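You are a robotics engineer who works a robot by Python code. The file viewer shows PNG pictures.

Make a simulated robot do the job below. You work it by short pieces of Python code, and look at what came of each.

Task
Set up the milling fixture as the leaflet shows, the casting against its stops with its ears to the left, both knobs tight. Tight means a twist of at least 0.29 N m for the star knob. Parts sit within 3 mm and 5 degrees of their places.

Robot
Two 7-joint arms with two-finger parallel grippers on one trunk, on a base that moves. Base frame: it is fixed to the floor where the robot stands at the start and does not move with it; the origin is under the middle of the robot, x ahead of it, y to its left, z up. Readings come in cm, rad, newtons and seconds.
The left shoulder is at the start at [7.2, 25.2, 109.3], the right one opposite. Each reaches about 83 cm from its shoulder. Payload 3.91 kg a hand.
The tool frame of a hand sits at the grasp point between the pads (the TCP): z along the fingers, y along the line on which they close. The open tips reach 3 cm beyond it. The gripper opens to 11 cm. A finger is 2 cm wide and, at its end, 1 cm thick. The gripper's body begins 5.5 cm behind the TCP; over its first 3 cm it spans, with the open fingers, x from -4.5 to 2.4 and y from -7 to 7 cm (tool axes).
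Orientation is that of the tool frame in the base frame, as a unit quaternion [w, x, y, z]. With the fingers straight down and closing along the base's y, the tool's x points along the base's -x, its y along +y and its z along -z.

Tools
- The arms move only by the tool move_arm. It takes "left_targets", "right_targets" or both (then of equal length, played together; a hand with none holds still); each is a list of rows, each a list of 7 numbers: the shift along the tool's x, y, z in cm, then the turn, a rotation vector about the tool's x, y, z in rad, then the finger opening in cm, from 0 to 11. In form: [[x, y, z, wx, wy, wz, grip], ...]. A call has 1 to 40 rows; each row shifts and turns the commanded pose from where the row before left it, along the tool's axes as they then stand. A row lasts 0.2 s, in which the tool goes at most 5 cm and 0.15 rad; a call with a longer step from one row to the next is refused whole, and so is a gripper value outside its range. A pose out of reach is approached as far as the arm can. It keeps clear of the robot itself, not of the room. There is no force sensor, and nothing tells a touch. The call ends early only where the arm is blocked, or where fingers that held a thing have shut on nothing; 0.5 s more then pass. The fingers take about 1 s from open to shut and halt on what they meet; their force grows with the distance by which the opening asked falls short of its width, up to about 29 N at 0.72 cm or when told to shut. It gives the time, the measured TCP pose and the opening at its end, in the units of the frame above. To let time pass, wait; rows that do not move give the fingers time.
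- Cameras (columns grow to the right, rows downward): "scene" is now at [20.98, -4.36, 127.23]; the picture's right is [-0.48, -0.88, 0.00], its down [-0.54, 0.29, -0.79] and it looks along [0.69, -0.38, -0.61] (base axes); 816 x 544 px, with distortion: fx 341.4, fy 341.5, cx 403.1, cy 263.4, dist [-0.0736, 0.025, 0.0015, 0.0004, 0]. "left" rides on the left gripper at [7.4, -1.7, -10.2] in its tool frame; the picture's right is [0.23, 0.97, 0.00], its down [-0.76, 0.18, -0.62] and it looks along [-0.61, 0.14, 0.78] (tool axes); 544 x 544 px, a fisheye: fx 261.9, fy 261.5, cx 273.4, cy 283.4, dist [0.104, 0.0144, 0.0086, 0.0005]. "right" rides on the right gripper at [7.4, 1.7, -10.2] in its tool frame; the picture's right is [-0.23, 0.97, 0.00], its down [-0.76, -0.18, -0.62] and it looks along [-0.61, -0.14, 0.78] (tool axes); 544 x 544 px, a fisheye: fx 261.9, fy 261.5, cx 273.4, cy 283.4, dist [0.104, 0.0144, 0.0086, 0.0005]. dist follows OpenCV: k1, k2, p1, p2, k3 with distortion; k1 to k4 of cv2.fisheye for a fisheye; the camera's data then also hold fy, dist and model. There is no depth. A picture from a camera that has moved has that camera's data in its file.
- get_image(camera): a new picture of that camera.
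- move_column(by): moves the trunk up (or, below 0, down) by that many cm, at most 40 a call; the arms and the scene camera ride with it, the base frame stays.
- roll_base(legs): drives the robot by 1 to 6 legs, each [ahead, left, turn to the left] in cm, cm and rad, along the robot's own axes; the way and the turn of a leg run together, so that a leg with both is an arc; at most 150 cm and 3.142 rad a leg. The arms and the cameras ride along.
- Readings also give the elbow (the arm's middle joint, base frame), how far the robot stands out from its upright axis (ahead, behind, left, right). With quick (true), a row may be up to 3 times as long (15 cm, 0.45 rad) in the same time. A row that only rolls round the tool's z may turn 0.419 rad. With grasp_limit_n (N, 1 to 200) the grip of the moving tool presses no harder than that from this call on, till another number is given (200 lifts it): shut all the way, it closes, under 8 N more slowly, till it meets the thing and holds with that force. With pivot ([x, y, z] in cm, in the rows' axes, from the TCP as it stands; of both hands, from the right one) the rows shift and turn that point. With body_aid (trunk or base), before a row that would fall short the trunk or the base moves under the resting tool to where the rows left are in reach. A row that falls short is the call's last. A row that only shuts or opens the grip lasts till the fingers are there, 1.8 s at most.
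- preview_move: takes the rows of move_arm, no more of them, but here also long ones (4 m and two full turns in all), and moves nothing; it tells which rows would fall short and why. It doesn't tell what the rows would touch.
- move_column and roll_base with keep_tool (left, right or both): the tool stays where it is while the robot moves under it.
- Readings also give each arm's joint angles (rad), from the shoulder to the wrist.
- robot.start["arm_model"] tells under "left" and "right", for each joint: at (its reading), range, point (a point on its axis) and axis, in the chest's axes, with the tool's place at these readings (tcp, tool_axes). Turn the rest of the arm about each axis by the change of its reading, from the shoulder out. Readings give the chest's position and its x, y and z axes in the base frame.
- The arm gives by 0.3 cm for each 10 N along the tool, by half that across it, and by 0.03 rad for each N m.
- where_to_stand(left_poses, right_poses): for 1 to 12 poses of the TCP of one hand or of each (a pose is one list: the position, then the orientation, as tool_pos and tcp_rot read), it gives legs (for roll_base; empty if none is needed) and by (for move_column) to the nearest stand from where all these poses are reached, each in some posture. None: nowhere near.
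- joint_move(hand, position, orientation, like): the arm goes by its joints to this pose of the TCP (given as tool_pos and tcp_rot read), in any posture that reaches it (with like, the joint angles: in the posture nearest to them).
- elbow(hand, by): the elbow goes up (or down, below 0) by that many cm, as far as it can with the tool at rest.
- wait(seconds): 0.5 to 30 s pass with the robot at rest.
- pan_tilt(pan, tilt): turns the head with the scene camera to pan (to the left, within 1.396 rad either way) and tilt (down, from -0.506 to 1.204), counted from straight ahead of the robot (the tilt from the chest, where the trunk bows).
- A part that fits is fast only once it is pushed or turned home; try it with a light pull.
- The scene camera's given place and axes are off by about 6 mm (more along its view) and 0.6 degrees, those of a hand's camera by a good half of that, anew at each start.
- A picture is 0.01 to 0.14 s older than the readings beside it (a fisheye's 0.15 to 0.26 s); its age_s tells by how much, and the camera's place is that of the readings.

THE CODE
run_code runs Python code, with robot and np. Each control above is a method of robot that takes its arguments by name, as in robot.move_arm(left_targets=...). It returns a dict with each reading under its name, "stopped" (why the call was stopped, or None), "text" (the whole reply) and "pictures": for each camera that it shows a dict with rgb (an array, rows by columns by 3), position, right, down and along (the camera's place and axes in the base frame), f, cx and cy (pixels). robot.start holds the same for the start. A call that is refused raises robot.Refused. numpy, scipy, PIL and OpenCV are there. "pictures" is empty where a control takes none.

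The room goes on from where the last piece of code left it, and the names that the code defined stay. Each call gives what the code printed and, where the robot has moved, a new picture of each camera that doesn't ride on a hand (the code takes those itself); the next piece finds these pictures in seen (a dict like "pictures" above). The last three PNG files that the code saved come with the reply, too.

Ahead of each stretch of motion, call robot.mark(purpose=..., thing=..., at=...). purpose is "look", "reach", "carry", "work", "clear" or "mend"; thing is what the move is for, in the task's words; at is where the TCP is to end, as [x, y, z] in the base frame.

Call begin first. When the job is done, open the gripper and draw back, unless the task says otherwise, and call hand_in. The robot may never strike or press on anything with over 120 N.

Request:
begin()

```text
The code runs in /workdir/runs/start0.
time_s: 0.0
left_tool_pos: [32.21, 17.27, 118.16]
left_tcp_rot: [0.0, 0.0, 1.0, -0.001]
left_finger_gap: 11.0
left_joint angles: [2.599, 0.709, -1.164, 2.054, 2.306, -1.974, 1.585]
left_elbow: [30.5, 44.59, 122.98]
right_tool_pos: [39.22, -18.0, 118.07]
right_tcp_rot: [-0.001, 0.001, 1.0, 0.001]
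right_finger_gap: 11.01
right_joint angles: [2.569, 0.684, -1.255, 1.861, -0.995, 2.011, -1.772]
right_elbow: [31.2, -43.91, 122.49]
trunk travel left (down, up): [-35.7, 15.8]
robot x, y, heading: [-0.12, 0.07, -0.002]
stands out: [43.8, 30.5, 52.1, 51.2]
chest position: [5.46, 0.07, 110.39]
chest axes: [[0.8635, 0.0, -0.5044], [0.0, 1.0, 0.0], [0.5044, 0.0, 0.8635]]
head pan, tilt: [-0.499, 0.66]
at 0 s; pictures: scene
```

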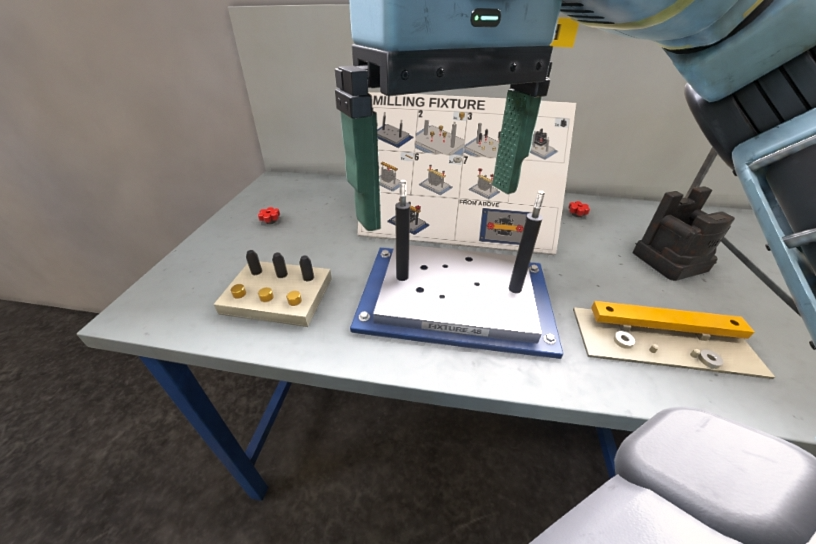

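```python
print(robot.start.keys())
print(robot.start['text'])
print(robot.start['arm_model'])
from PIL import Image
import cv2
P={}
for c in ['scene','left','right']:
    r=robot.get_image(camera=c)
    p=r['pictures'][c]
    P[c]=p
    print({k:v for k,v in p.items() if k!='rgb'})
    Image.fromarray(p['rgb']).resize((p['rgb'].shape[1]*2,p['rgb'].shape[0]*2),Image.LANCZOS).save(c+'.png')
print([m for m in dir(robot) if not m.startswith('_')])
```

```text
dict_keys(['stopped', 'text', 'time_s', 'left_tool_pos', 'left_tcp_rot', 'left_finger_gap', 'left_joint angles', 'left_elbow', 'right_tool_pos', 'right_tcp_rot', 'right_finger_gap', 'right_joint angles', 'right_elbow', 'trunk travel left (down, up)', 'robot x, y, heading', 'stands out', 'chest position', 'chest axes', 'head pan, tilt', 'pictures', 'arm_model'])
time_s: 0.0
left_tool_pos: [32.21, 17.27, 118.16]
left_tcp_rot: [0.0, 0.0, 1.0, -0.001]
left_finger_gap: 11.0
left_joint angles: [2.599, 0.709, -1.164, 2.054, 2.306, -1.974, 1.585]
left_elbow: [30.5, 44.59, 122.98]
right_tool_pos: [39.22, -18.0, 118.07]
right_tcp_rot: [-0.001, 0.001, 1.0, 0.001]
right_finger_gap: 11.01
right_joint angles: [2.569, 0.684, -1.255, 1.861, -0.995, 2.011, -1.772]
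right_elbow: [31.2, -43.91, 122.49]
trunk travel left (down, up): [-35.7, 15.8]
robot x, y, heading: [-0.12, 0.07, -0.002]
stands out: [43.8, 30.5, 52.1, 51.2]
chest position: [5.46, 0.07, 110.39]
chest axes: [[0.8635, 0.0, -0.5044], [0.0, 1.0, 0.0], [0.5044, 0.0, 0.8635]]
head pan, tilt: [-0.499, 0.66]
{'left': {'at': [2.59967, 0.70843, -1.16396, 2.05355, 2.3061, -1.97397, 1.58511], 'range': [[-1.15192, 2.96706], [-0.40143, 2.56563], [-2.56563, 2.56563], [0.03491, 2.51327], [-2.86234, 2.86234], [-2.00713, 2.00713], [-3.00197, 3.00197]], 'point': [[2.0, 18.2, 0.0], [2.0, 25.2, 0.0], [5.91, 31.7, 6.5], [14.94, 44.76, 23.8], [13.89, 36.48, 29.79], [9.52, 17.26, 36.73], [12.29, 17.26, 31.98]], 'axis': [[0.0, -1.0, 0.0], [-0.8567, 0.0, 0.5158], [-0.3917, -0.6506, -0.6506], [0.9196, -0.3004, -0.2532], [0.2091, 0.9198, -0.3321], [-0.8636, 0.0143, -0.504], [-0.5041, -0.0001, 0.8637]], 'slides': [False, False, False, False, False, False, False], 'tcp': [19.1, 17.26, 20.32], 'tool_axes': [[-0.8637, 0.0, -0.5041], [0.0, 1.0, 0.0001], [0.5041, 0.0001, -0.8637]]}, 'right': {'at': [2.56843, 0.68382, -1.25524, 1.8607, -0.99554, 2.00992, -1.77238], 'range': [[-1.15192, 2.96706], [-0.40143, 2.56563], [-2.56563, 2.56563], [0.03491, 2.51327], [-2.86234, 2.86234], [-2.00713, 2.00713], [-3.00197, 3.00197]], 'point': [[2.0, -18.2, 0.0], [2.0, -25.2, 0.0], [6.2, -31.51, 6.5], [16.19, -44.01, 23.69], [16.88, -36.48, 30.65], [15.67, -17.96, 40.23], [18.44, -17.95, 35.48]], 'axis': [[0.0, -1.0, 0.0], [0.8402, 0.0, -0.5423], [0.4204, -0.6317, 0.6513], [-0.905, -0.2406, 0.3508], [-0.058, 0.8868, 0.4586], [-0.846, 0.2002, -0.4942], [0.5044, 0.0001, -0.8635]], 'slides': [False, False, False, False, False, False, False], 'tcp': [25.25, -17.95, 23.82], 'tool_axes': [[-0.8635, 0.0, -0.5044], [0.0, 1.0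, 0.0], [0.5044, 0.0001, -0.8635]]}}
{'position': array([ 20.98,  -4.36, 127.23]), 'right': array([-0.479 , -0.8778,  0.    ]), 'down': array([-0.5379,  0.2935, -0.7903]), 'along': array([ 0.6937, -0.3785, -0.6127]), 'f': 341.4, 'cx': 403.1, 'cy': 263.4, 'fy': 341.5, 'dist': array([-0.0736,  0.025 ,  0.0015,  0.0004,  0.    ]), 'model': 'radial', 'age_s': 0.026}
{'position': array([ 24.77,  15.57, 128.31]), 'right': array([-2.281e-01,  9.737e-01,  7.000e-04]), 'down': array([0.7617, 0.178 , 0.6229]), 'along': array([ 0.6064,  0.1426, -0.7823]), 'f': 261.9, 'cx': 273.4, 'cy': 283.4, 'fy': 261.5, 'dist': array([0.104 , 0.0144, 0.0086, 0.0005]), 'model': 'fisheye', 'age_s': 0.175}
{'position': array([ 31.91, -16.14, 128.34]), 'right': array([ 2.263e-01,  9.740e-01, -9.000e-04]), 'down': array([ 0.7625, -0.1765,  0.6225]), 'along': array([ 0.6061, -0.1416, -0.7827]), 'f': 261.9, 'cx': 273.4, 'cy': 283.4, 'fy': 261.5, 'dist': array([0.104 , 0.0144, 0.0086, 0.0005]), 'model': 'fisheye', 'age_s': 0.181}
['Refused', 'start']
at 0 s; pictures: scene.png, left.png, right.png
```

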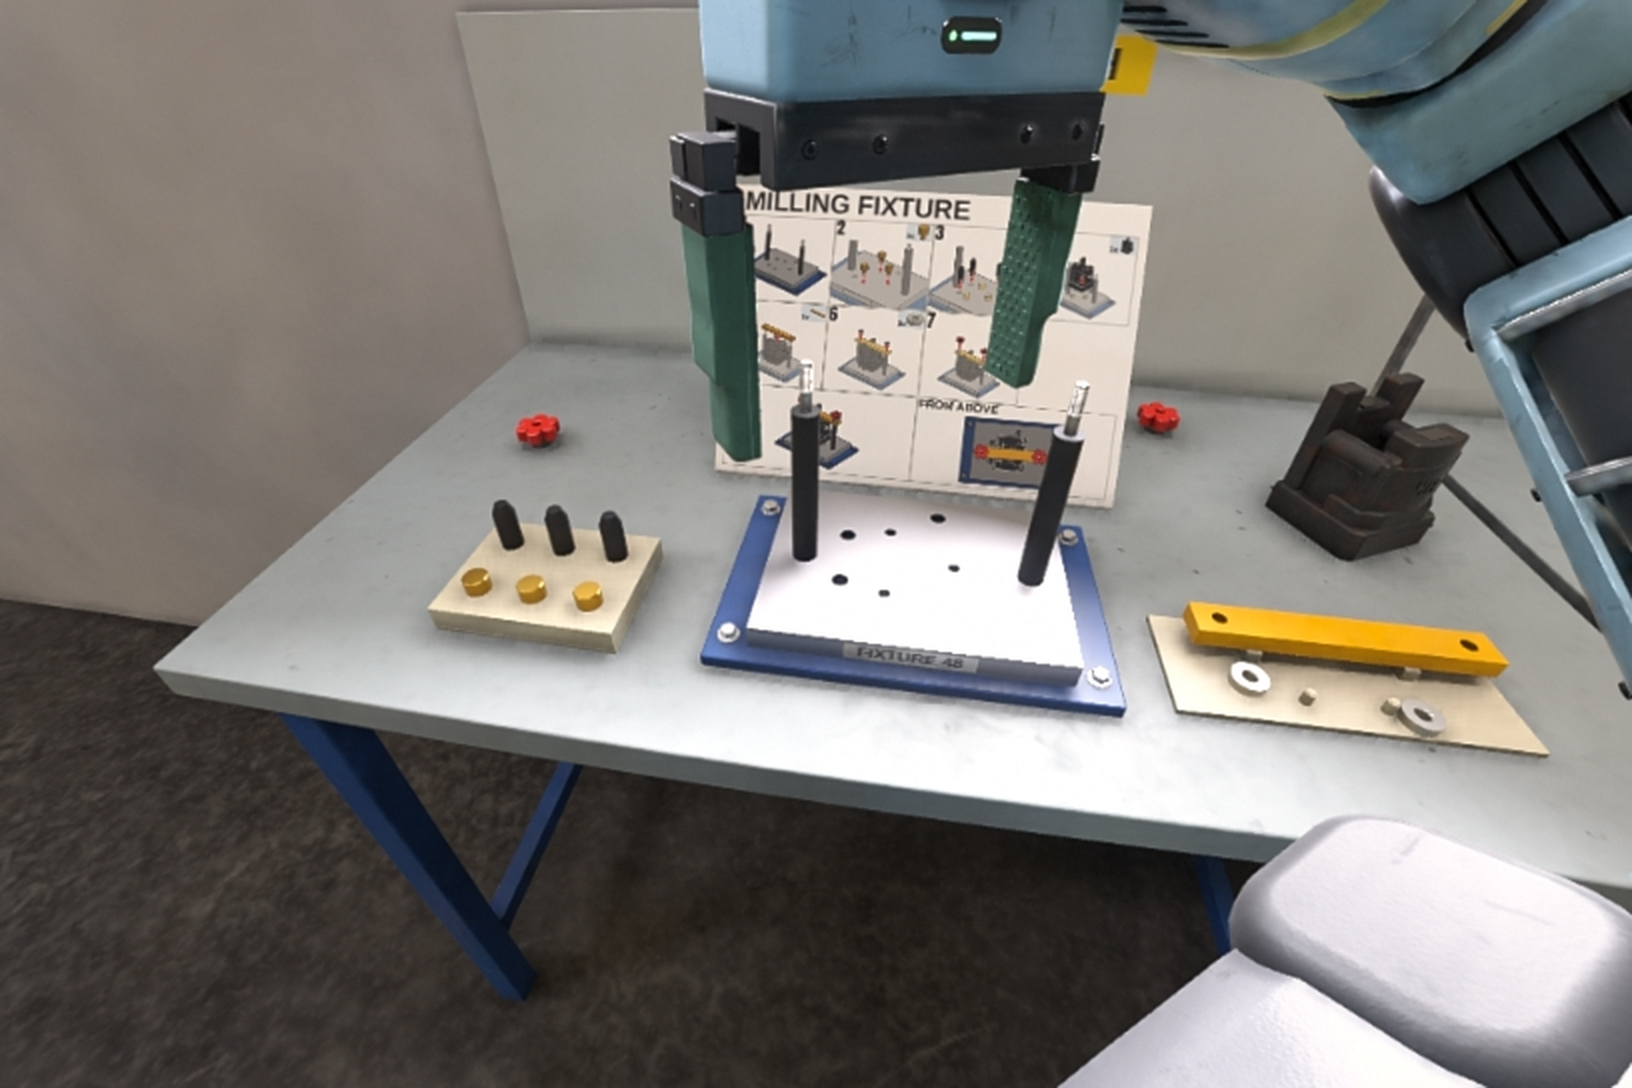

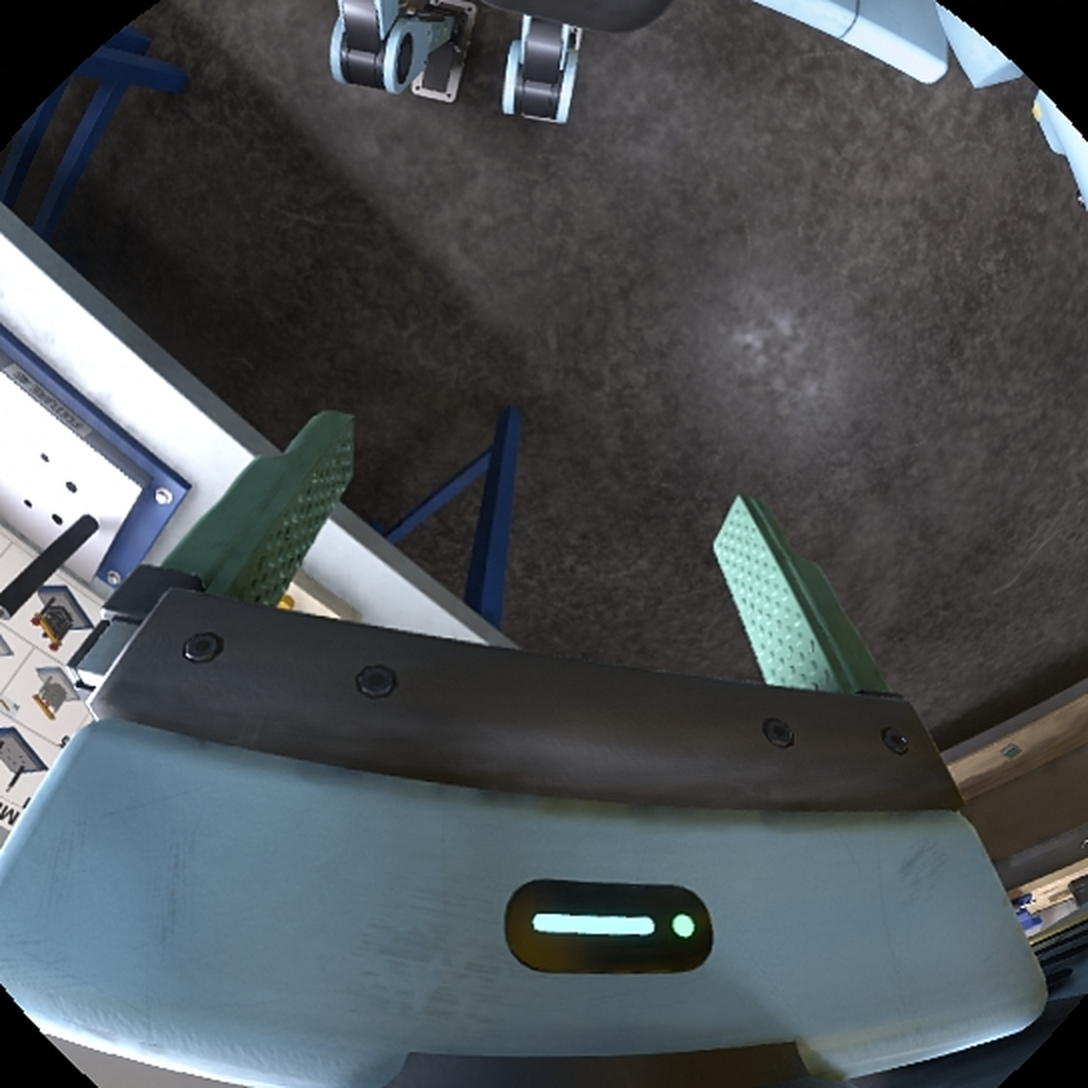

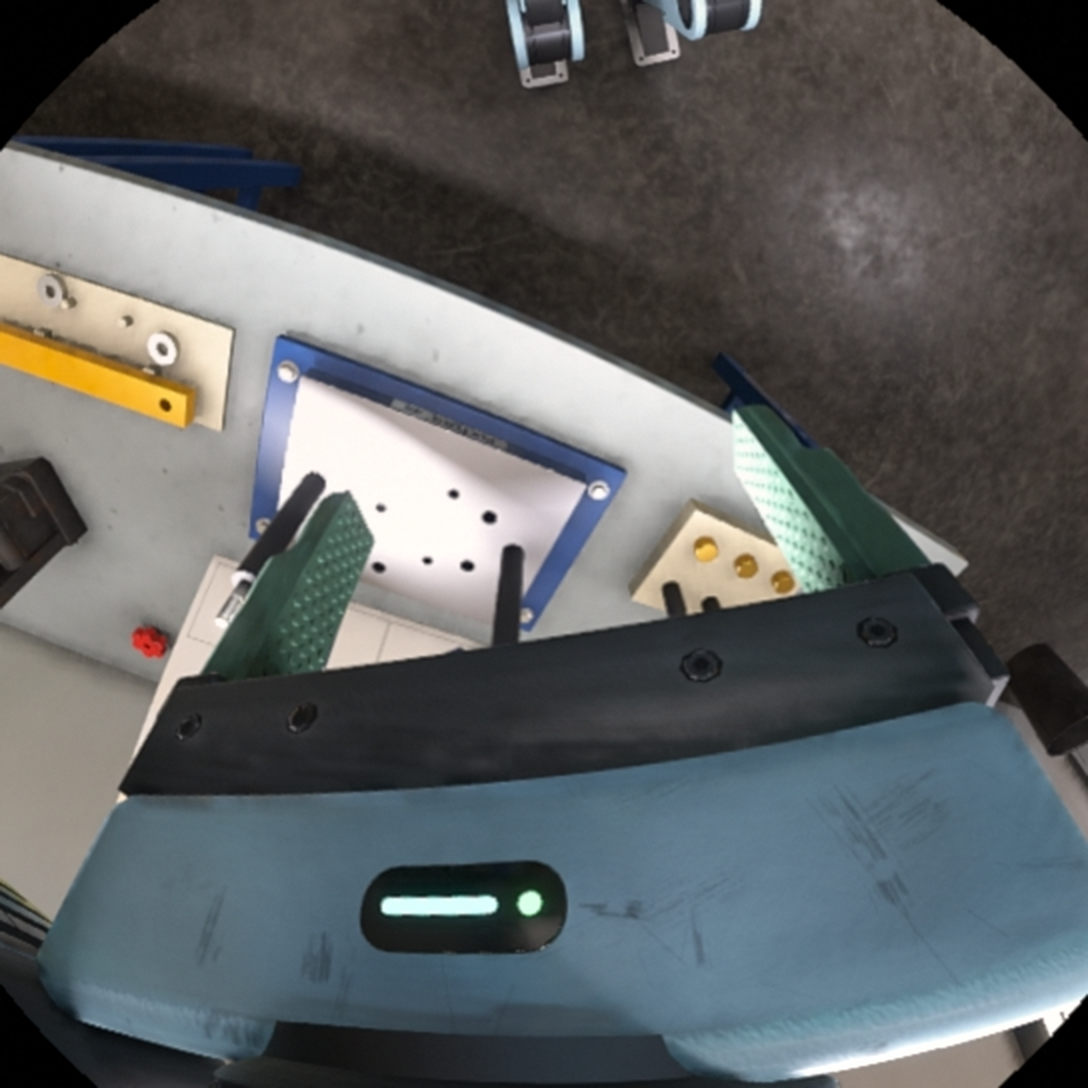

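```python
import cv2, numpy as np
from scipy.spatial.transform import Rotation as R
from scipy.optimize import least_squares
np.set_printoptions(precision=3,suppress=True,linewidth=150)
def Kof(p): return np.array([[p['f'],0,p['cx']],[0,p.get('fy',p['f']),p['cy']],[0,0,1.]])
def Rof(p):
    M=np.stack([p['right'],p['down'],p['along']],1).astype(float)
    U,S,Vt=np.linalg.svd(M); return U@Vt
def ray(p,uv):
    uv=np.array(uv,float).reshape(-1,2)
    if p['model']=='fisheye':
        x=(uv[:,0]-p['cx'])/p['f']; y=(uv[:,1]-p['cy'])/p['fy']
        td=np.hypot(x,y); k=p['dist']; th=td.copy()
        for _ in range(30):
            t2=th*th
            f=th*(1+k[0]*t2+k[1]*t2**2+k[2]*t2**3+k[3]*t2**4)-td
            df=1+3*k[0]*t2+5*k[1]*t2**2+7*k[2]*t2**3+9*k[3]*t2**4
            th-=f/df
        s=np.sin(th)/np.maximum(td,1e-9)
        d=np.stack([x*s,y*s,np.cos(th)],1)
    else:
        n=cv2.undistortPointsIter(uv.reshape(-1,1,2),Kof(p),np.array(p['dist'],float),None,None,(3,100,1e-10)).reshape(-1,2)
        d=np.c_[n,np.ones(len(n))]; d/=np.linalg.norm(d,axis=1)[:,None]
    d=d@Rof(p).T
    return d[0] if len(d)==1 else d
def proj(p,X):
    X=np.array(X,float).reshape(-1,3)
    c=(X-p['position'])@Rof(p)
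    if p['model']=='fisheye':
        r=np.hypot(c[:,0],c[:,1]); th=np.arctan2(r,c[:,2]); k=p['dist']; t2=th*th
        td=th*(1+k[0]*t2+k[1]*t2**2+k[2]*t2**3+k[3]*t2**4)
        s=td/np.maximum(r,1e-9)
        uv=np.stack([p['f']*c[:,0]*s+p['cx'],p['fy']*c[:,1]*s+p['cy']],1)
    else:
        x=c[:,0]/c[:,2]; y=c[:,1]/c[:,2]; k1,k2,p1,p2,k3=p['dist']; r2=x*x+y*y
        rad=1+k1*r2+k2*r2**2+k3*r2**3
        xd=x*rad+2*p1*x*y+p2*(r2+2*x*x); yd=y*rad+p1*(r2+2*y*y)+2*p2*x*y
        uv=np.stack([p['f']*xd+p['cx'],p['fy']*yd+p['cy']],1)
    return uv[0] if len(uv)==1 else uv
def onz(p,uv,z):
    d=ray(p,uv); d2=np.atleast_2d(d)
    t=(z-p['position'][2])/d2[:,2]
    X=p['position']+d2*t[:,None]
    return X[0] if d.ndim==1 else X
def tri(obs):
    A=np.zeros((3,3)); b=np.zeros(3); L=[]
    for p,uv in obs:
        d=ray(p,uv); M=np.eye(3)-np.outer(d,d); A+=M; b+=M@p['position']; L.append((M,p['position']))
    X=np.linalg.solve(A,b)
    return X,[round(float(np.linalg.norm(M@(X-o))),3) for M,o in L]
def crop(p,x0,y0,x1,y1,s=6,name='crop.png',grid=10,gamma=1.0,marks=None):
    im=p['rgb'] if isinstance(p,dict) else p
    x0=int(x0);y0=int(y0);x1=int(x1);y1=int(y1)
    M=np.array([[s,0,-(x0-0.5)*s-0.5],[0,s,-(y0-0.5)*s-0.5]],float)
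    c=cv2.warpAffine(np.ascontiguousarray(im),M,(int((x1-x0)*s),int((y1-y0)*s)),flags=cv2.INTER_CUBIC)
    if gamma!=1: c=(255*(c/255.)**gamma).astype(np.uint8)
    if grid:
        for x in range((x0//grid+1)*grid,x1,grid):
            X=int((x-x0+0.5)*s); cv2.line(c,(X,0),(X,7),(255,0,255),1); cv2.putText(c,str(x),(X-12,19),0,0.36,(255,0,255),1)
        for y in range((y0//grid+1)*grid,y1,grid):
            Y=int((y-y0+0.5)*s); cv2.line(c,(0,Y),(7,Y),(255,0,255),1); cv2.putText(c,str(y),(9,Y+4),0,0.36,(255,0,255),1)
    if marks is not None:
        for u,v in np.array(marks).reshape(-1,2):
            cv2.circle(c,(int(round((u-x0+0.5)*s)),int(round((v-y0+0.5)*s))),1,(0,255,0),-1)
    if name: Image.fromarray(c).save(name)
    return c
S=P['scene'];Rr=P['right'];L=P['left']
pairs={'boltFL':((728,632),(598,490)),'boltFR':((1100,677),(288,371)),'hA':((840,579.5),(489,517)),'hB':((848,535),(467,566)),'hC':((937,518),(378,567)),
'p1':((884,593),(453,493)),'p2':((890,532),(427,560)),'p3':((954,568),(380,508)),'knobR':((1158,415),(149,641)),'w1':((1249,677),(162,348)),'w2':((1422,716),(52,290)),'barL':((1219,618),(165,405)),'gold3':((588,592),(706,548)),'tabcorner':((156,668),(968,565))}
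for k,(a,b) in pairs.items():
    print(k,*tri([(S,np.array(a)/2-.25),(Rr,np.array(b)/2-.25)]))
print(tri([(S,np.array((728,632))/2-.25),(Rr,np.array((598,490))/2-.25),(L,np.array((163,495))/2-.25)]))
crop(S,350,85,590,265,6,'a.png',grid=0)
crop(L,0,270,70,420,8,'b.png',grid=0)
```

```text
boltFL [ 55.566 -16.778  88.697] [0.415, 0.415]
boltFR [ 38.596 -38.607  88.801] [0.343, 0.343]
hA [ 55.018 -26.382  90.455] [0.389, 0.389]
hB [ 59.936 -30.102  90.156] [0.358, 0.358]
hC [ 57.936 -38.321  90.419] [0.432, 0.432]
p1 [ 51.961 -28.591  90.531] [0.417, 0.417]
p2 [ 58.203 -33.372  90.468] [0.405, 0.405]
p3 [ 51.869 -35.423  90.369] [0.397, 0.397]
knobR [ 61.247 -72.118  90.916] [0.345, 0.345]
w1 [ 33.152 -48.676  88.632] [0.406, 0.406]
w2 [ 24.797 -56.565  88.489] [0.318, 0.318]
barL [ 37.315 -49.674  90.617] [0.382, 0.382]
gold3 [62.163 -8.132 91.216] [0.454, 0.454]
tabcorner [74.159 24.007 87.731] [0.164, 0.164]
(array([ 56.081, -16.86 ,  87.849]), [0.505, 0.386, 0.193])
at 0 s; pictures: a.png, b.png
```

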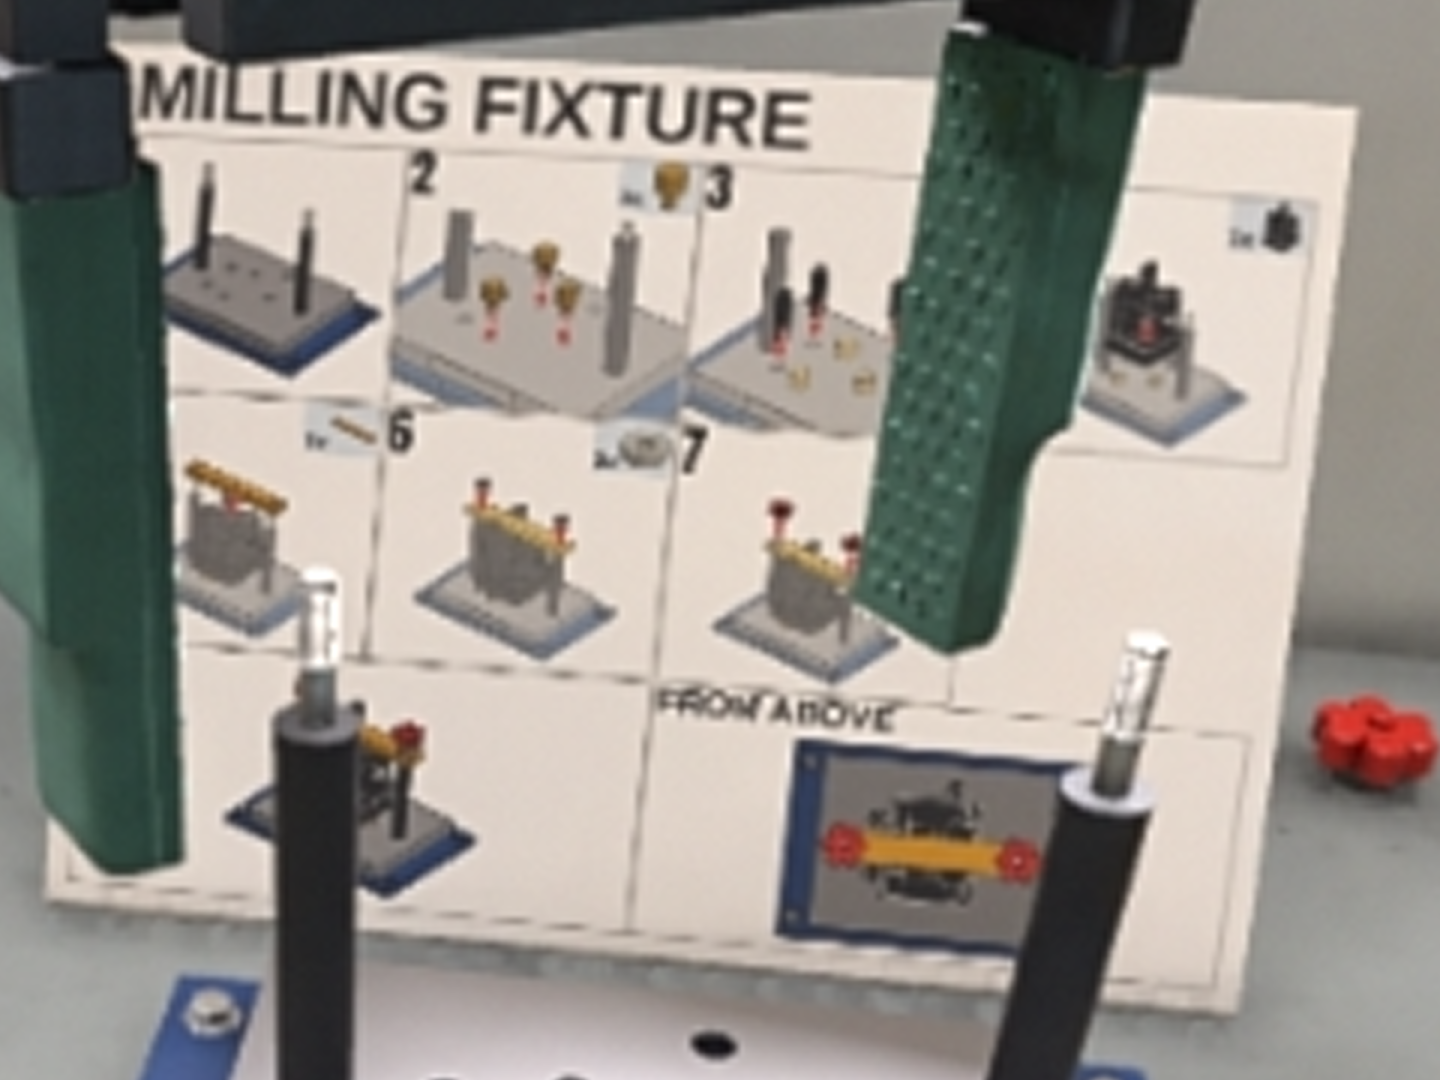

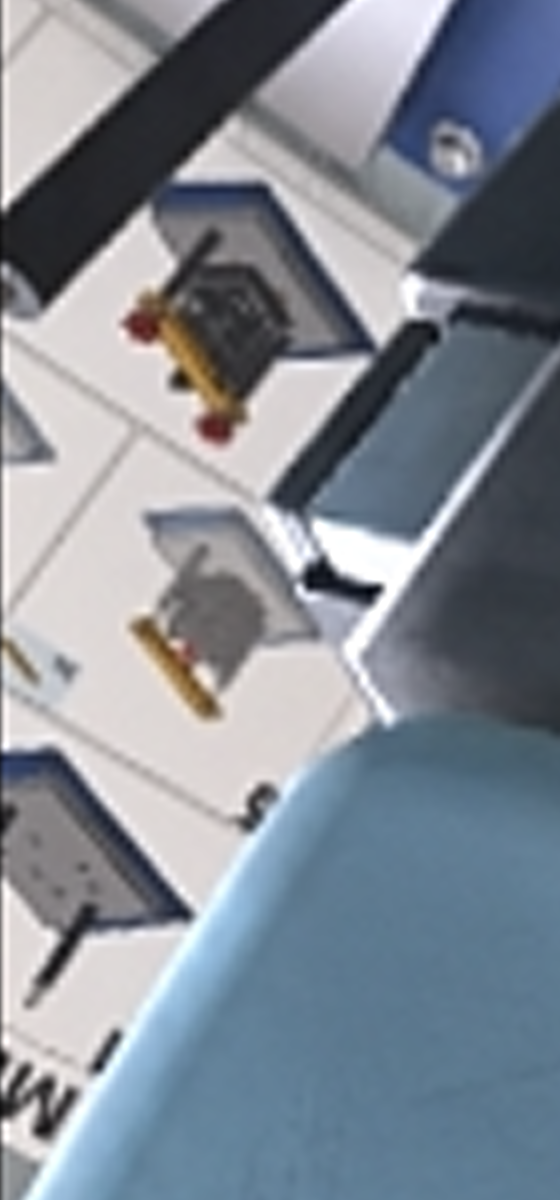

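```python
th0=-0.661
U=np.array([np.cos(th0),np.sin(th0),0]);V=np.array([-np.sin(th0),np.cos(th0),0]);Z=np.array([0,0,1.])
B=np.stack([U,V,Z],1)
def toT(X): return np.array(X)@B
def toB(X): return np.array(X)@B.T
for k,uv,z in [('knobL',(269,213),90),('knobR',(579,207),90),('edge1',(78,334),87),('edge2',(400,382),87),('edge3',(620,414),87),('back1',(265,171),87),('back2',(740,206),87),('leafL',(358,235),87),('leafR',(556,253),87),('castF',(673,279),87),('castL',(634,251),87),('castR',(712,270),87),('gold1',(238,289),90.5),('gold3',(294,296),90.5),('pin1',(256,271),89.5),('pin3',(308,277),89.5),('postL',(402.5,277),89.7),('postR',(515.5,289),89.7),('w1',(624,338),88),('w2',(711,358),88),('barL',(609,309),90),('barR',(734,322),90)]:
    print(k,toT(onz(S,uv,z)))
print(toT(tri([(S,np.array((1082,385))/2),(Rr,np.array((222,622))/2)])[0]))
def quat(M):
    q=R.from_matrix(M).as_quat(); return [q[3],q[0],q[1],q[2]]
def rot(q): return R.from_quat([q[1],q[2],q[3],q[0]]).as_matrix()
D0=np.diag([-1.,1,-1])
def down(yaw=0,pitch=0):
    # yaw about vertical in table frame; pitch>0 : fingers point forward
    return B@R.from_euler('z',yaw).as_matrix()@R.from_euler('y',-pitch).as_matrix()@D0
def pose(T,M): return [float(x) for x in list(toB(T))+quat(M)]
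r=robot.where_to_stand(left_poses=[pose([54,41,93],down()),pose([62,6,93],down()),pose([64,16,110],down()),pose([82,47,92],down())],right_poses=[pose([54,-30,91],down()),pose([93,-19,92],down()),pose([64,-3,110],down()),pose([77,-30,100],down())])
print(r['text'])
```

```text
knobL [79.987 49.717 90.   ]
knobR [ 94.353 -19.711  90.   ]
edge1 [44.307 65.695 87.   ]
edge2 [44.892 14.039 87.   ]
edge3 [ 44.458 -14.019  87.   ]
back1 [108.979  66.591  87.   ]
back2 [109.282 -65.721  87.   ]
leafL [78.763 29.004 87.   ]
leafR [ 78.882 -12.318  87.   ]
castF [ 73.997 -33.178  87.   ]
castL [ 82.43  -29.009  87.   ]
castR [ 78.267 -42.458  87.   ]
gold1 [55.002 42.482 90.5  ]
gold3 [54.978 32.671 90.5  ]
pin1 [60.916 42.72  89.5  ]
pin3 [60.861 32.846 89.5  ]
postL [63.259 16.714 89.7  ]
postR [63.213 -2.16  89.7  ]
w1 [ 56.56  -18.002  88.   ]
w2 [ 54.557 -29.482  88.   ]
barL [ 60.423 -16.216  90.   ]
barR [ 60.503 -34.793  90.   ]
[ 62.47   -2.245 107.481]
legs: [[30.0, -7.5, 0.0], [0.0, 0.0, -0.524]]
by: 10.0
at 0 s; pictures: scene
```

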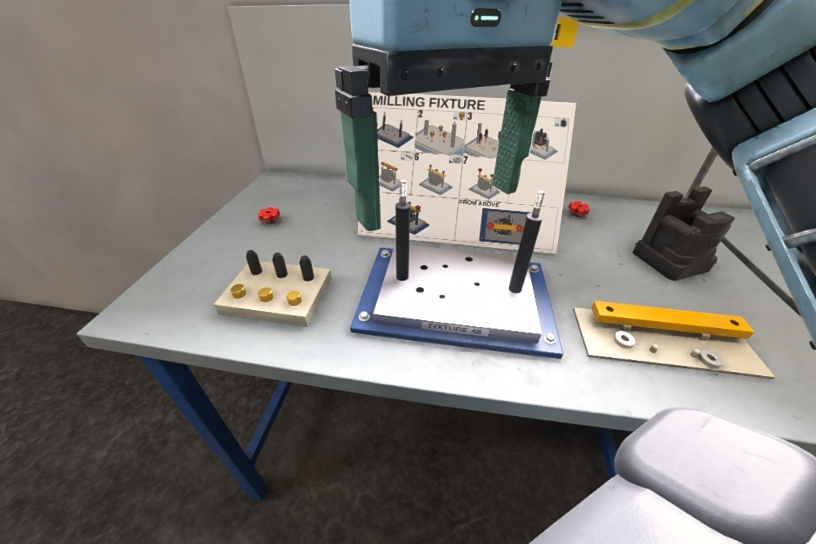

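```python
AM=robot.start['arm_model']
def fk(hand,q,chest):
    m=AM[hand]; Rm=np.eye(3); t=np.zeros(3); pts=[];axs=[]
    for i in range(7):
        a=np.array(m['axis'][i]);a=a/np.linalg.norm(a);p=np.array(m['point'][i])
        pts.append(Rm@p+t);axs.append(Rm@a)
        Ri=R.from_rotvec(a*(q[i]-m['at'][i])).as_matrix()
        t=Rm@(p-Ri@p)+t; Rm=Rm@Ri
    cp,ca=chest
    X=cp+ca@(Rm@np.array(m['tcp'])+t); M=ca@Rm@np.array(m['tool_axes']).T
    return X,M,[cp+ca@p for p in pts]
def chest_of(r): return np.array(r['chest position']),np.array(r['chest axes']).T
st=robot.start
for h in ['left','right']:
    X,M,pts=fk(h,st[h+'_joint angles'],chest_of(st)); print(X,quat(M)); print(np.array(pts))
def ik(hand,X,M,chest,q0):
    m=AM[hand]; lo,hi=np.array(m['range']).T
    q0=np.clip(q0,lo+.051,hi-.051)
    def f(q):
        x,mm,_=fk(hand,q,chest)
        return np.r_[x-X,30*R.from_matrix(mm@M.T).as_rotvec(),0.05*(q-q0)]
    s=least_squares(f,q0,bounds=(lo+.05,hi-.05))
    return s.x,np.linalg.norm(s.fun[:6])
c0=chest_of(st)
for ub in [18,24,30]:
  for dz in [0,8]:
    ch=(toB([ub,8,dz])+B@c0[0],B@c0[1])
    print('stand',ub,dz)
    for h,T in [('left',[54,41,93]),('left',[62,4,93]),('left',[63,16,112]),('left',[80,49,92]),('right',[54,-30,91]),('right',[93,-19,92]),('right',[63,-3,112]),('right',[63,16,112]),('right',[80,-35,100]),('right',[63,6,115])]:
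        q,e=ik(h,toB(T),down(),ch,np.array(st[h+'_joint angles']))
        print('  ',h,T,q,round(e,2))
```

```text
[ 32.207  17.347 118.279] [np.float64(-0.00041420826736029943), np.float64(-5.579941896291015e-05), np.float64(0.9999999088294079), np.float64(8.75163521749221e-05)]
[[  7.187  18.27  109.381]
 [  7.187  25.27  109.381]
 [ 13.841  31.774 113.016]
 [ 30.365  44.845 123.385]
 [ 32.485  36.566 129.085]
 [ 32.22   17.345 137.281]
 [ 32.214  17.345 131.782]]
[ 39.254 -17.902 118.243] [np.float64(4.954995283479081e-05), np.float64(-4.1549400927865267e-07), np.float64(0.9999999096164571), np.float64(-0.0004222697088957123)]
[[  7.187 -18.13  109.381]
 [  7.187 -25.13  109.381]
 [ 14.089 -31.441 112.879]
 [ 31.378 -43.945 122.693]
 [ 35.479 -36.415 128.359]
 [ 39.257 -17.895 137.245]
 [ 39.253 -17.89  131.747]]
stand 18 0
   left [54, 41, 93] [ 2.157  1.363 -1.535  2.363  1.645 -1.627  1.002] 0.0
   left [62, 4, 93] [ 2.204  0.131 -1.607  1.686  1.671 -1.536  1.551] 0.0
   left [63, 16, 112] [ 2.461  0.415 -1.367  1.697  1.959 -1.86   1.373] 0.0
   left [80, 49, 92] [ 2.162  0.828 -1.632  1.146  1.616 -1.575  0.318] 0.0
   right [54, -30, 91] [ 2.174  1.499 -1.626  2.305 -1.554  1.582 -2.335] 0.0
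   right [93, -19, 92] [ 2.126  0.202 -1.585  0.374 -1.57   1.536 -2.952] 3.31
   right [63, -3, 112] [ 2.466  0.503 -1.374  1.745 -1.173  1.868 -1.807] 0.0
   right [63, 16, 112] [ 2.519 -0.039 -1.433  1.293 -1.192  1.79  -1.739] 0.0
   right [80, -35, 100] [ 2.289  0.812 -1.603  1.047 -1.51   1.728 -2.904] 0.0
   right [63, 6, 115] [ 2.537  0.235 -1.382  1.512 -1.145  1.866 -1.759] 0.0
stand 18 8
   left [54, 41, 93] [ 2.018  1.354 -1.682  2.35   1.423 -1.447  1.006] 0.0
   left [62, 4, 93] [ 2.072  0.123 -1.7    1.675  1.53  -1.442  1.556] 0.0
   left [63, 16, 112] [ 2.338  0.458 -1.441  1.834  1.842 -1.738  1.412] 0.0
   left [80, 49, 92] [ 2.036  0.814 -1.669  1.124  1.594 -1.422  0.31 ] 0.0
   right [54, -30, 91] [ 2.03   1.473 -1.761  2.275 -1.746  1.379 -2.322] 0.0
   right [93, -19, 92] [ 2.01   0.197 -1.609  0.366 -1.57   1.41  -2.952] 3.54
   right [63, -3, 112] [ 2.339  0.548 -1.442  1.882 -1.295  1.745 -1.771] 0.0
   right [63, 16, 112] [ 2.388 -0.003 -1.501  1.441 -1.293  1.673 -1.673] 0.0
   right [80, -35, 100] [ 2.159  0.843 -1.628  1.103 -1.53   1.578 -2.882] 0.0
   right [63, 6, 115] [ 2.409  0.28  -1.443  1.675 -1.248  1.745 -1.7  ] 0.0
stand 24 0
   left [54, 41, 93] [ 2.805  1.445 -2.195  2.463  1.723 -1.566  0.991] 2.4
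   left [62, 4, 93] [ 2.206  0.135 -1.591  1.883  1.669 -1.533  1.745] 0.0
   left [63, 16, 112] [ 2.483  0.455 -1.321  1.9    2.048 -1.833  1.554] 0.0
   left [80, 49, 92] [ 2.152  1.019 -1.599  1.482  1.597 -1.59   0.463] 0.0
   right [54, -30, 91] [ 1.899  1.658 -1.353  2.463 -1.534  1.572 -2.335] 0.72
   right [93, -19, 92] [ 2.154  0.383 -1.654  0.738 -1.49   1.567 -2.789] 0.0
   right [63, -3, 112] [ 2.498  0.551 -1.336  1.948 -1.075  1.834 -1.636] 0.0
   right [63, 16, 112] [ 2.549 -0.003 -1.402  1.509 -1.125  1.748 -1.55 ] 0.0
   right [80, -35, 100] [ 2.283  1.013 -1.553  1.399 -1.504  1.758 -2.749] 0.0
   right [63, 6, 115] [ 2.571  0.275 -1.348  1.717 -1.054  1.824 -1.58 ] 0.0
stand 24 8
   left [54, 41, 93] [ 2.512  1.433 -2.242  2.463  1.435 -1.372  1.022] 2.02
   left [62, 4, 93] [ 2.058  0.128 -1.694  1.872  1.493 -1.461  1.751] 0.0
   left [63, 16, 112] [ 2.35   0.489 -1.403  2.04   1.901 -1.719  1.594] 0.0
   left [80, 49, 92] [ 2.031  1.006 -1.662  1.462  1.55  -1.419  0.46 ] 0.0
   right [54, -30, 91] [ 2.035  1.635 -1.811  2.458 -1.808  1.377 -2.296] 0.0
   right [93, -19, 92] [ 2.032  0.365 -1.679  0.702 -1.51   1.438 -2.805] 0.0
   right [63, -3, 112] [ 2.359  0.589 -1.41   2.09  -1.228  1.722 -1.596] 0.0
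   right [63, 16, 112] [ 2.412  0.017 -1.476  1.648 -1.251  1.642 -1.484] 0.0
   right [80, -35, 100] [ 2.158  1.041 -1.608  1.445 -1.543  1.588 -2.737] 0.0
   right [63, 6, 115] [ 2.436  0.307 -1.414  1.877 -1.183  1.711 -1.518] 0.0
stand 30 0
   left [54, 41, 93] [ 2.917  1.57  -2.259  2.463  1.794 -1.681  0.909] 7.11
   left [62, 4, 93] [ 2.213  0.102 -1.577  2.048  1.674 -1.524  1.943] 0.0
   left [63, 16, 112] [ 2.528  0.469 -1.281  2.072  2.151 -1.78   1.723] 0.0
   left [80, 49, 92] [ 2.143  1.185 -1.578  1.752  1.593 -1.601  0.567] 0.0
   right [54, -30, 91] [ 1.544  1.833 -1.067  2.463 -1.427  1.464 -2.49 ] 4.97
   right [93, -19, 92] [ 2.156  0.618 -1.621  1.223 -1.521  1.57  -2.538] 0.0
   right [63, -3, 112] [ 2.553  0.576 -1.304  2.123 -0.964  1.777 -1.477] 0.0
   right [63, 16, 112] [ 2.598  0.002 -1.373  1.679 -1.05   1.692 -1.382] 0.0
   right [80, -35, 100] [ 2.278  1.183 -1.516  1.673 -1.48   1.783 -2.64 ] 0.0
   right [63, 6, 115] [ 2.627  0.29  -1.318  1.885 -0.954  1.761 -1.419] 0.0
stand 30 8
   left [54, 41, 93] [ 2.752  1.549 -2.516  2.463  1.465 -1.404  0.908] 6.62
   left [62, 4, 93] [ 2.039  0.097 -1.693  2.037  1.459 -1.484  1.949] 0.0
   left [63, 16, 112] [ 2.382  0.49  -1.368  2.22   1.974 -1.679  1.778] 0.0
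   left [80, 49, 92] [ 2.026  1.172 -1.665  1.733  1.516 -1.415  0.567] 0.0
   right [54, -30, 91] [ 1.041  1.801 -0.985  2.463 -1.735  1.139 -2.388] 3.96
   right [93, -19, 92] [ 2.039  0.606 -1.668  1.201 -1.57   1.43  -2.544] 0.0
   right [63, -3, 112] [ 2.4    0.6   -1.38   2.274 -1.147  1.676 -1.421] 0.0
   right [63, 16, 112] [ 2.451  0.006 -1.454  1.816 -1.202  1.595 -1.306] 0.0
   right [80, -35, 100] [ 2.159  1.212 -1.599  1.716 -1.546  1.596 -2.637] 0.0
   right [63, 6, 115] [ 2.483  0.306 -1.388  2.049 -1.108  1.654 -1.344] 0.0
at 0 s; pictures: none, as the robot has not moved
```

```python
tgt=toB([21,8,0])[:2]-np.array([-0.12,0.07]); th=th0+0.002
Vm=np.array([[np.sin(th),-(1-np.cos(th))],[1-np.cos(th),np.sin(th)]])/th
al=np.linalg.solve(Vm,tgt); print(al)
robot.mark(purpose='reach',thing='milling fixture on the bench',at=[float(x) for x in toB([21+32.3,8+17.2,118.2])])
r=robot.roll_base(legs=[[float(al[0]),float(al[1]),float(th)]])
print(r['text'])
robot.mark(purpose='look',thing='leaflet and fixture',at=[float(x) for x in r['left_tool_pos']])
r=robot.pan_tilt(pan=0.0,tilt=0.88)
print(r['text'])
last=r
LOG=[{'name':'start','r':robot.start,**P}]
def snap(name,cams=('scene','left','right')):
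    e={'name':name}
    for c in cams:
        r=robot.get_image(camera=c); e[c]=r['pictures'][c]
    e['r']=last; e['ri']=r
    LOG.append(e); return e
def big(p,name,s=2):
    Image.fromarray(p['rgb']).resize((p['rgb'].shape[1]*s,p['rgb'].shape[0]*s),Image.LANCZOS).save(name)
e1=snap('stand')
print(e1['ri'].keys())
for c in ['scene','left','right']: big(e1[c],c+'.png')
```

```text
[23.011  0.715]
time_s: 2.3
left_tool_pos: [57.29, -12.94, 118.21]
left_tcp_rot: [-0.001, 0.327, 0.945, -0.001]
left_finger_gap: 11.0
left_joint angles: [2.599, 0.709, -1.164, 2.054, 2.306, -1.974, 1.585]
left_elbow: [73.11, 9.86, 123.39]
right_tool_pos: [41.21, -44.92, 118.16]
right_tcp_rot: [0.0, 0.327, 0.945, -0.001]
right_finger_gap: 11.01
right_joint angles: [2.569, 0.684, -1.255, 1.861, -0.995, 2.011, -1.773]
right_elbow: [19.04, -60.41, 122.38]
trunk travel left (down, up): [-35.7, 15.8]
robot x, y, heading: [21.55, -6.82, -0.665]
stands out: [43.7, 30.5, 52.1, 51.2]
chest position: [25.68, -10.02, 110.32]
chest axes: [[0.6795, -0.5333, -0.5038], [0.6174, 0.7867, -0.0001], [0.3964, -0.311, 0.8638]]
head pan, tilt: [-0.499, 0.66]
time_s: 3.5
left_tool_pos: [57.58, -13.02, 118.22]
left_tcp_rot: [0.0, 0.327, 0.945, 0.0]
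left_finger_gap: 11.0
left_joint angles: [2.599, 0.709, -1.164, 2.054, 2.306, -1.974, 1.585]
left_elbow: [73.11, 9.86, 123.39]
right_tool_pos: [41.2, -45.17, 118.09]
right_tcp_rot: [0.0, 0.327, 0.945, -0.001]
right_finger_gap: 11.01
right_joint angles: [2.569, 0.684, -1.255, 1.861, -0.995, 2.011, -1.773]
right_elbow: [19.04, -60.41, 122.38]
trunk travel left (down, up): [-35.7, 15.8]
robot x, y, heading: [21.59, -6.84, -0.667]
stands out: [43.8, 30.5, 52.1, 51.2]
chest position: [25.77, -10.22, 110.34]
chest axes: [[0.679, -0.5334, -0.5044], [0.6178, 0.7864, 0.0], [0.3967, -0.3116, 0.8635]]
head pan, tilt: [-0.291, 0.752]
cut short: leg 1
dict_keys(['stopped', 'text', 'taken', 'pictures'])
at 3 s; pictures: scene, scene.png, left.png, right.png
```

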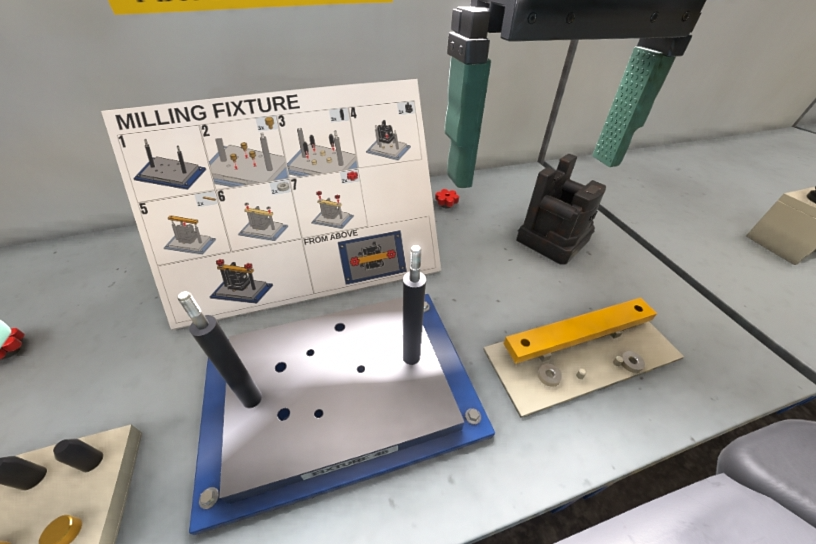

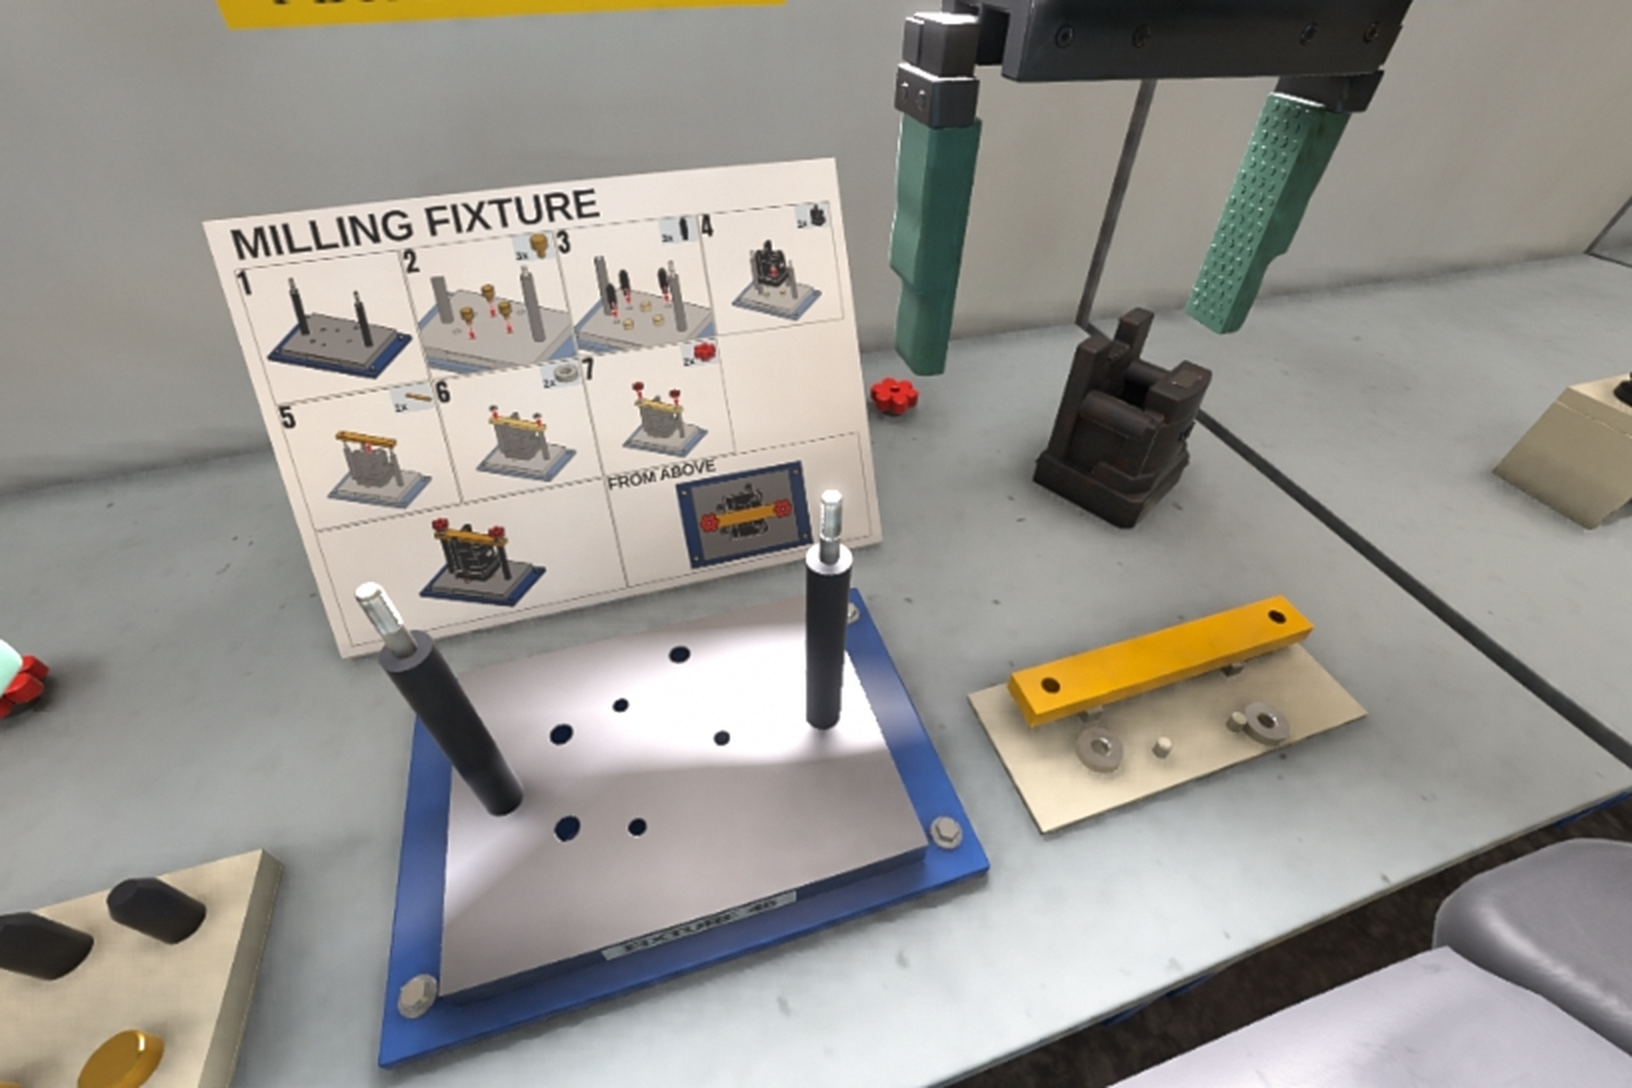

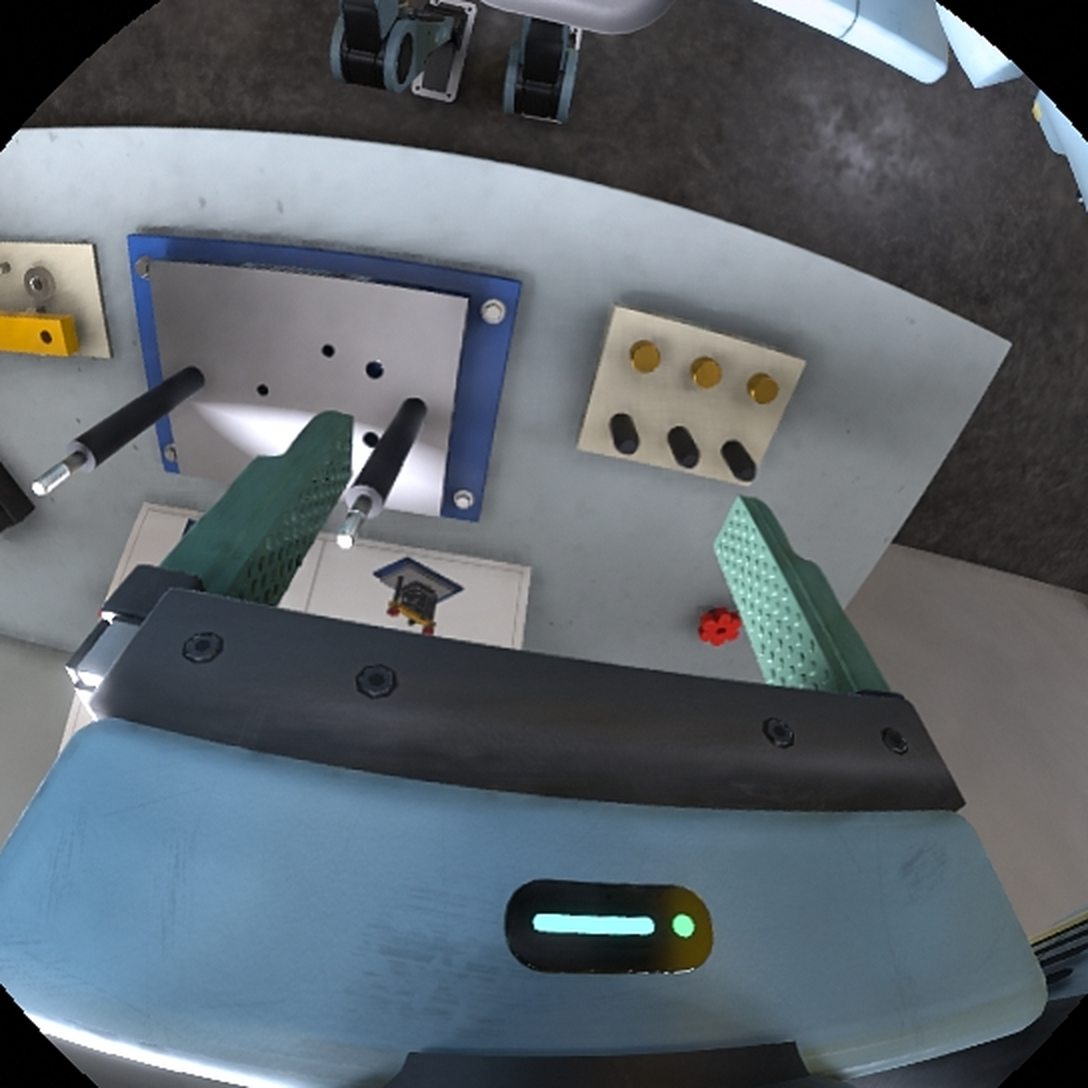

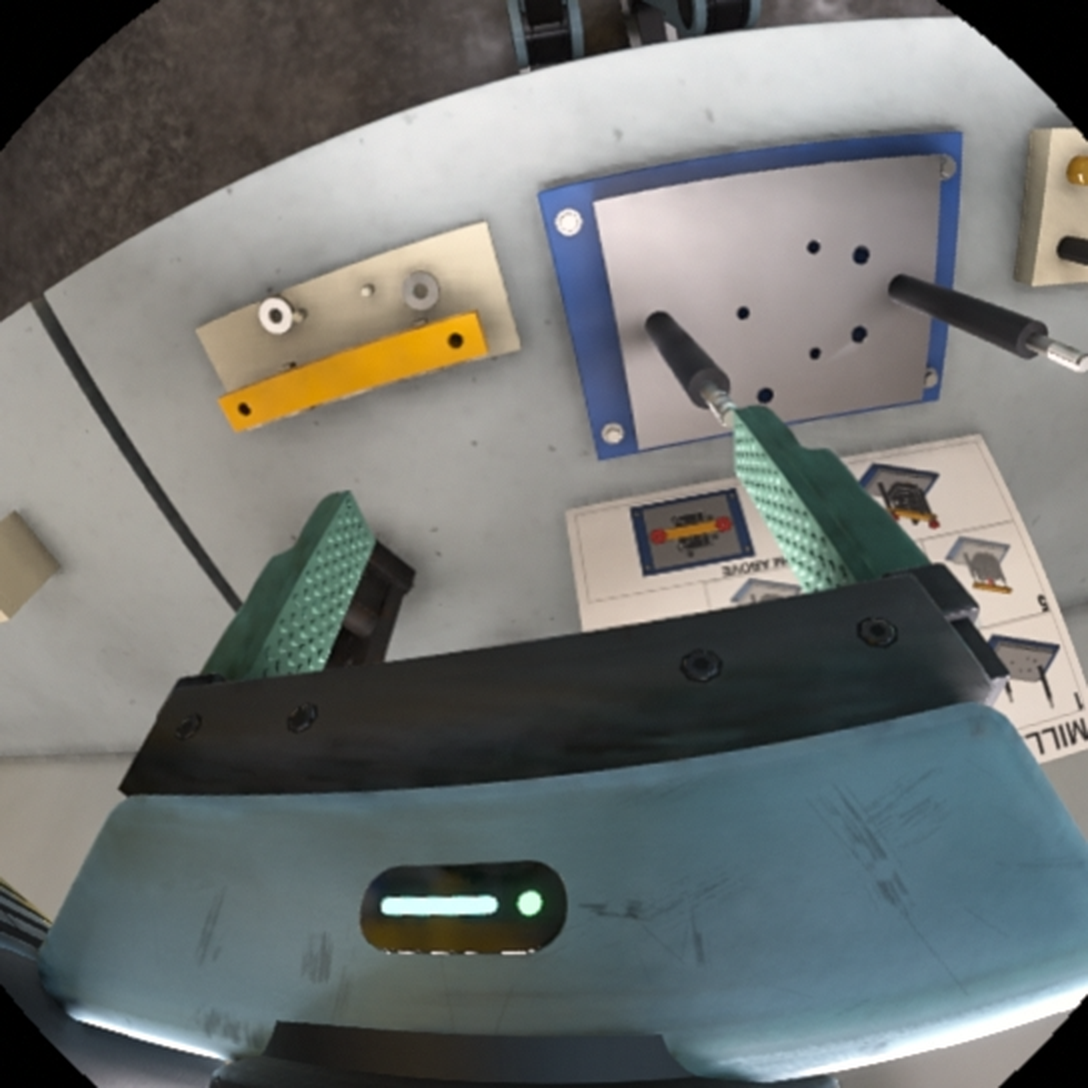

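```python
print(last['stopped'], e1['ri']['taken'], e1['ri']['text'])
S1=e1['scene'];L1=e1['left'];R1=e1['right']
crop(S1,100,75,445,335,4,'a.png',grid=0)
crop(S1,500,140,620,275,9,'b.png',gamma=0.55)
a=crop(S1,330,222,415,290,10,None,gamma=0.7);b=crop(R1,305,232,390,300,10,None,gamma=0.7,grid=0)[::-1,::-1]
c=crop(S1,200,245,285,313,10,None,gamma=0.6);d=crop(S1,345,97,430,165,10,None,gamma=0.6)
Image.fromarray(np.vstack([np.hstack([a,b]),np.hstack([c,d])])).save('c.png')
```

```text
None  taken
at 3 s; pictures: a.png, b.png, c.png
```

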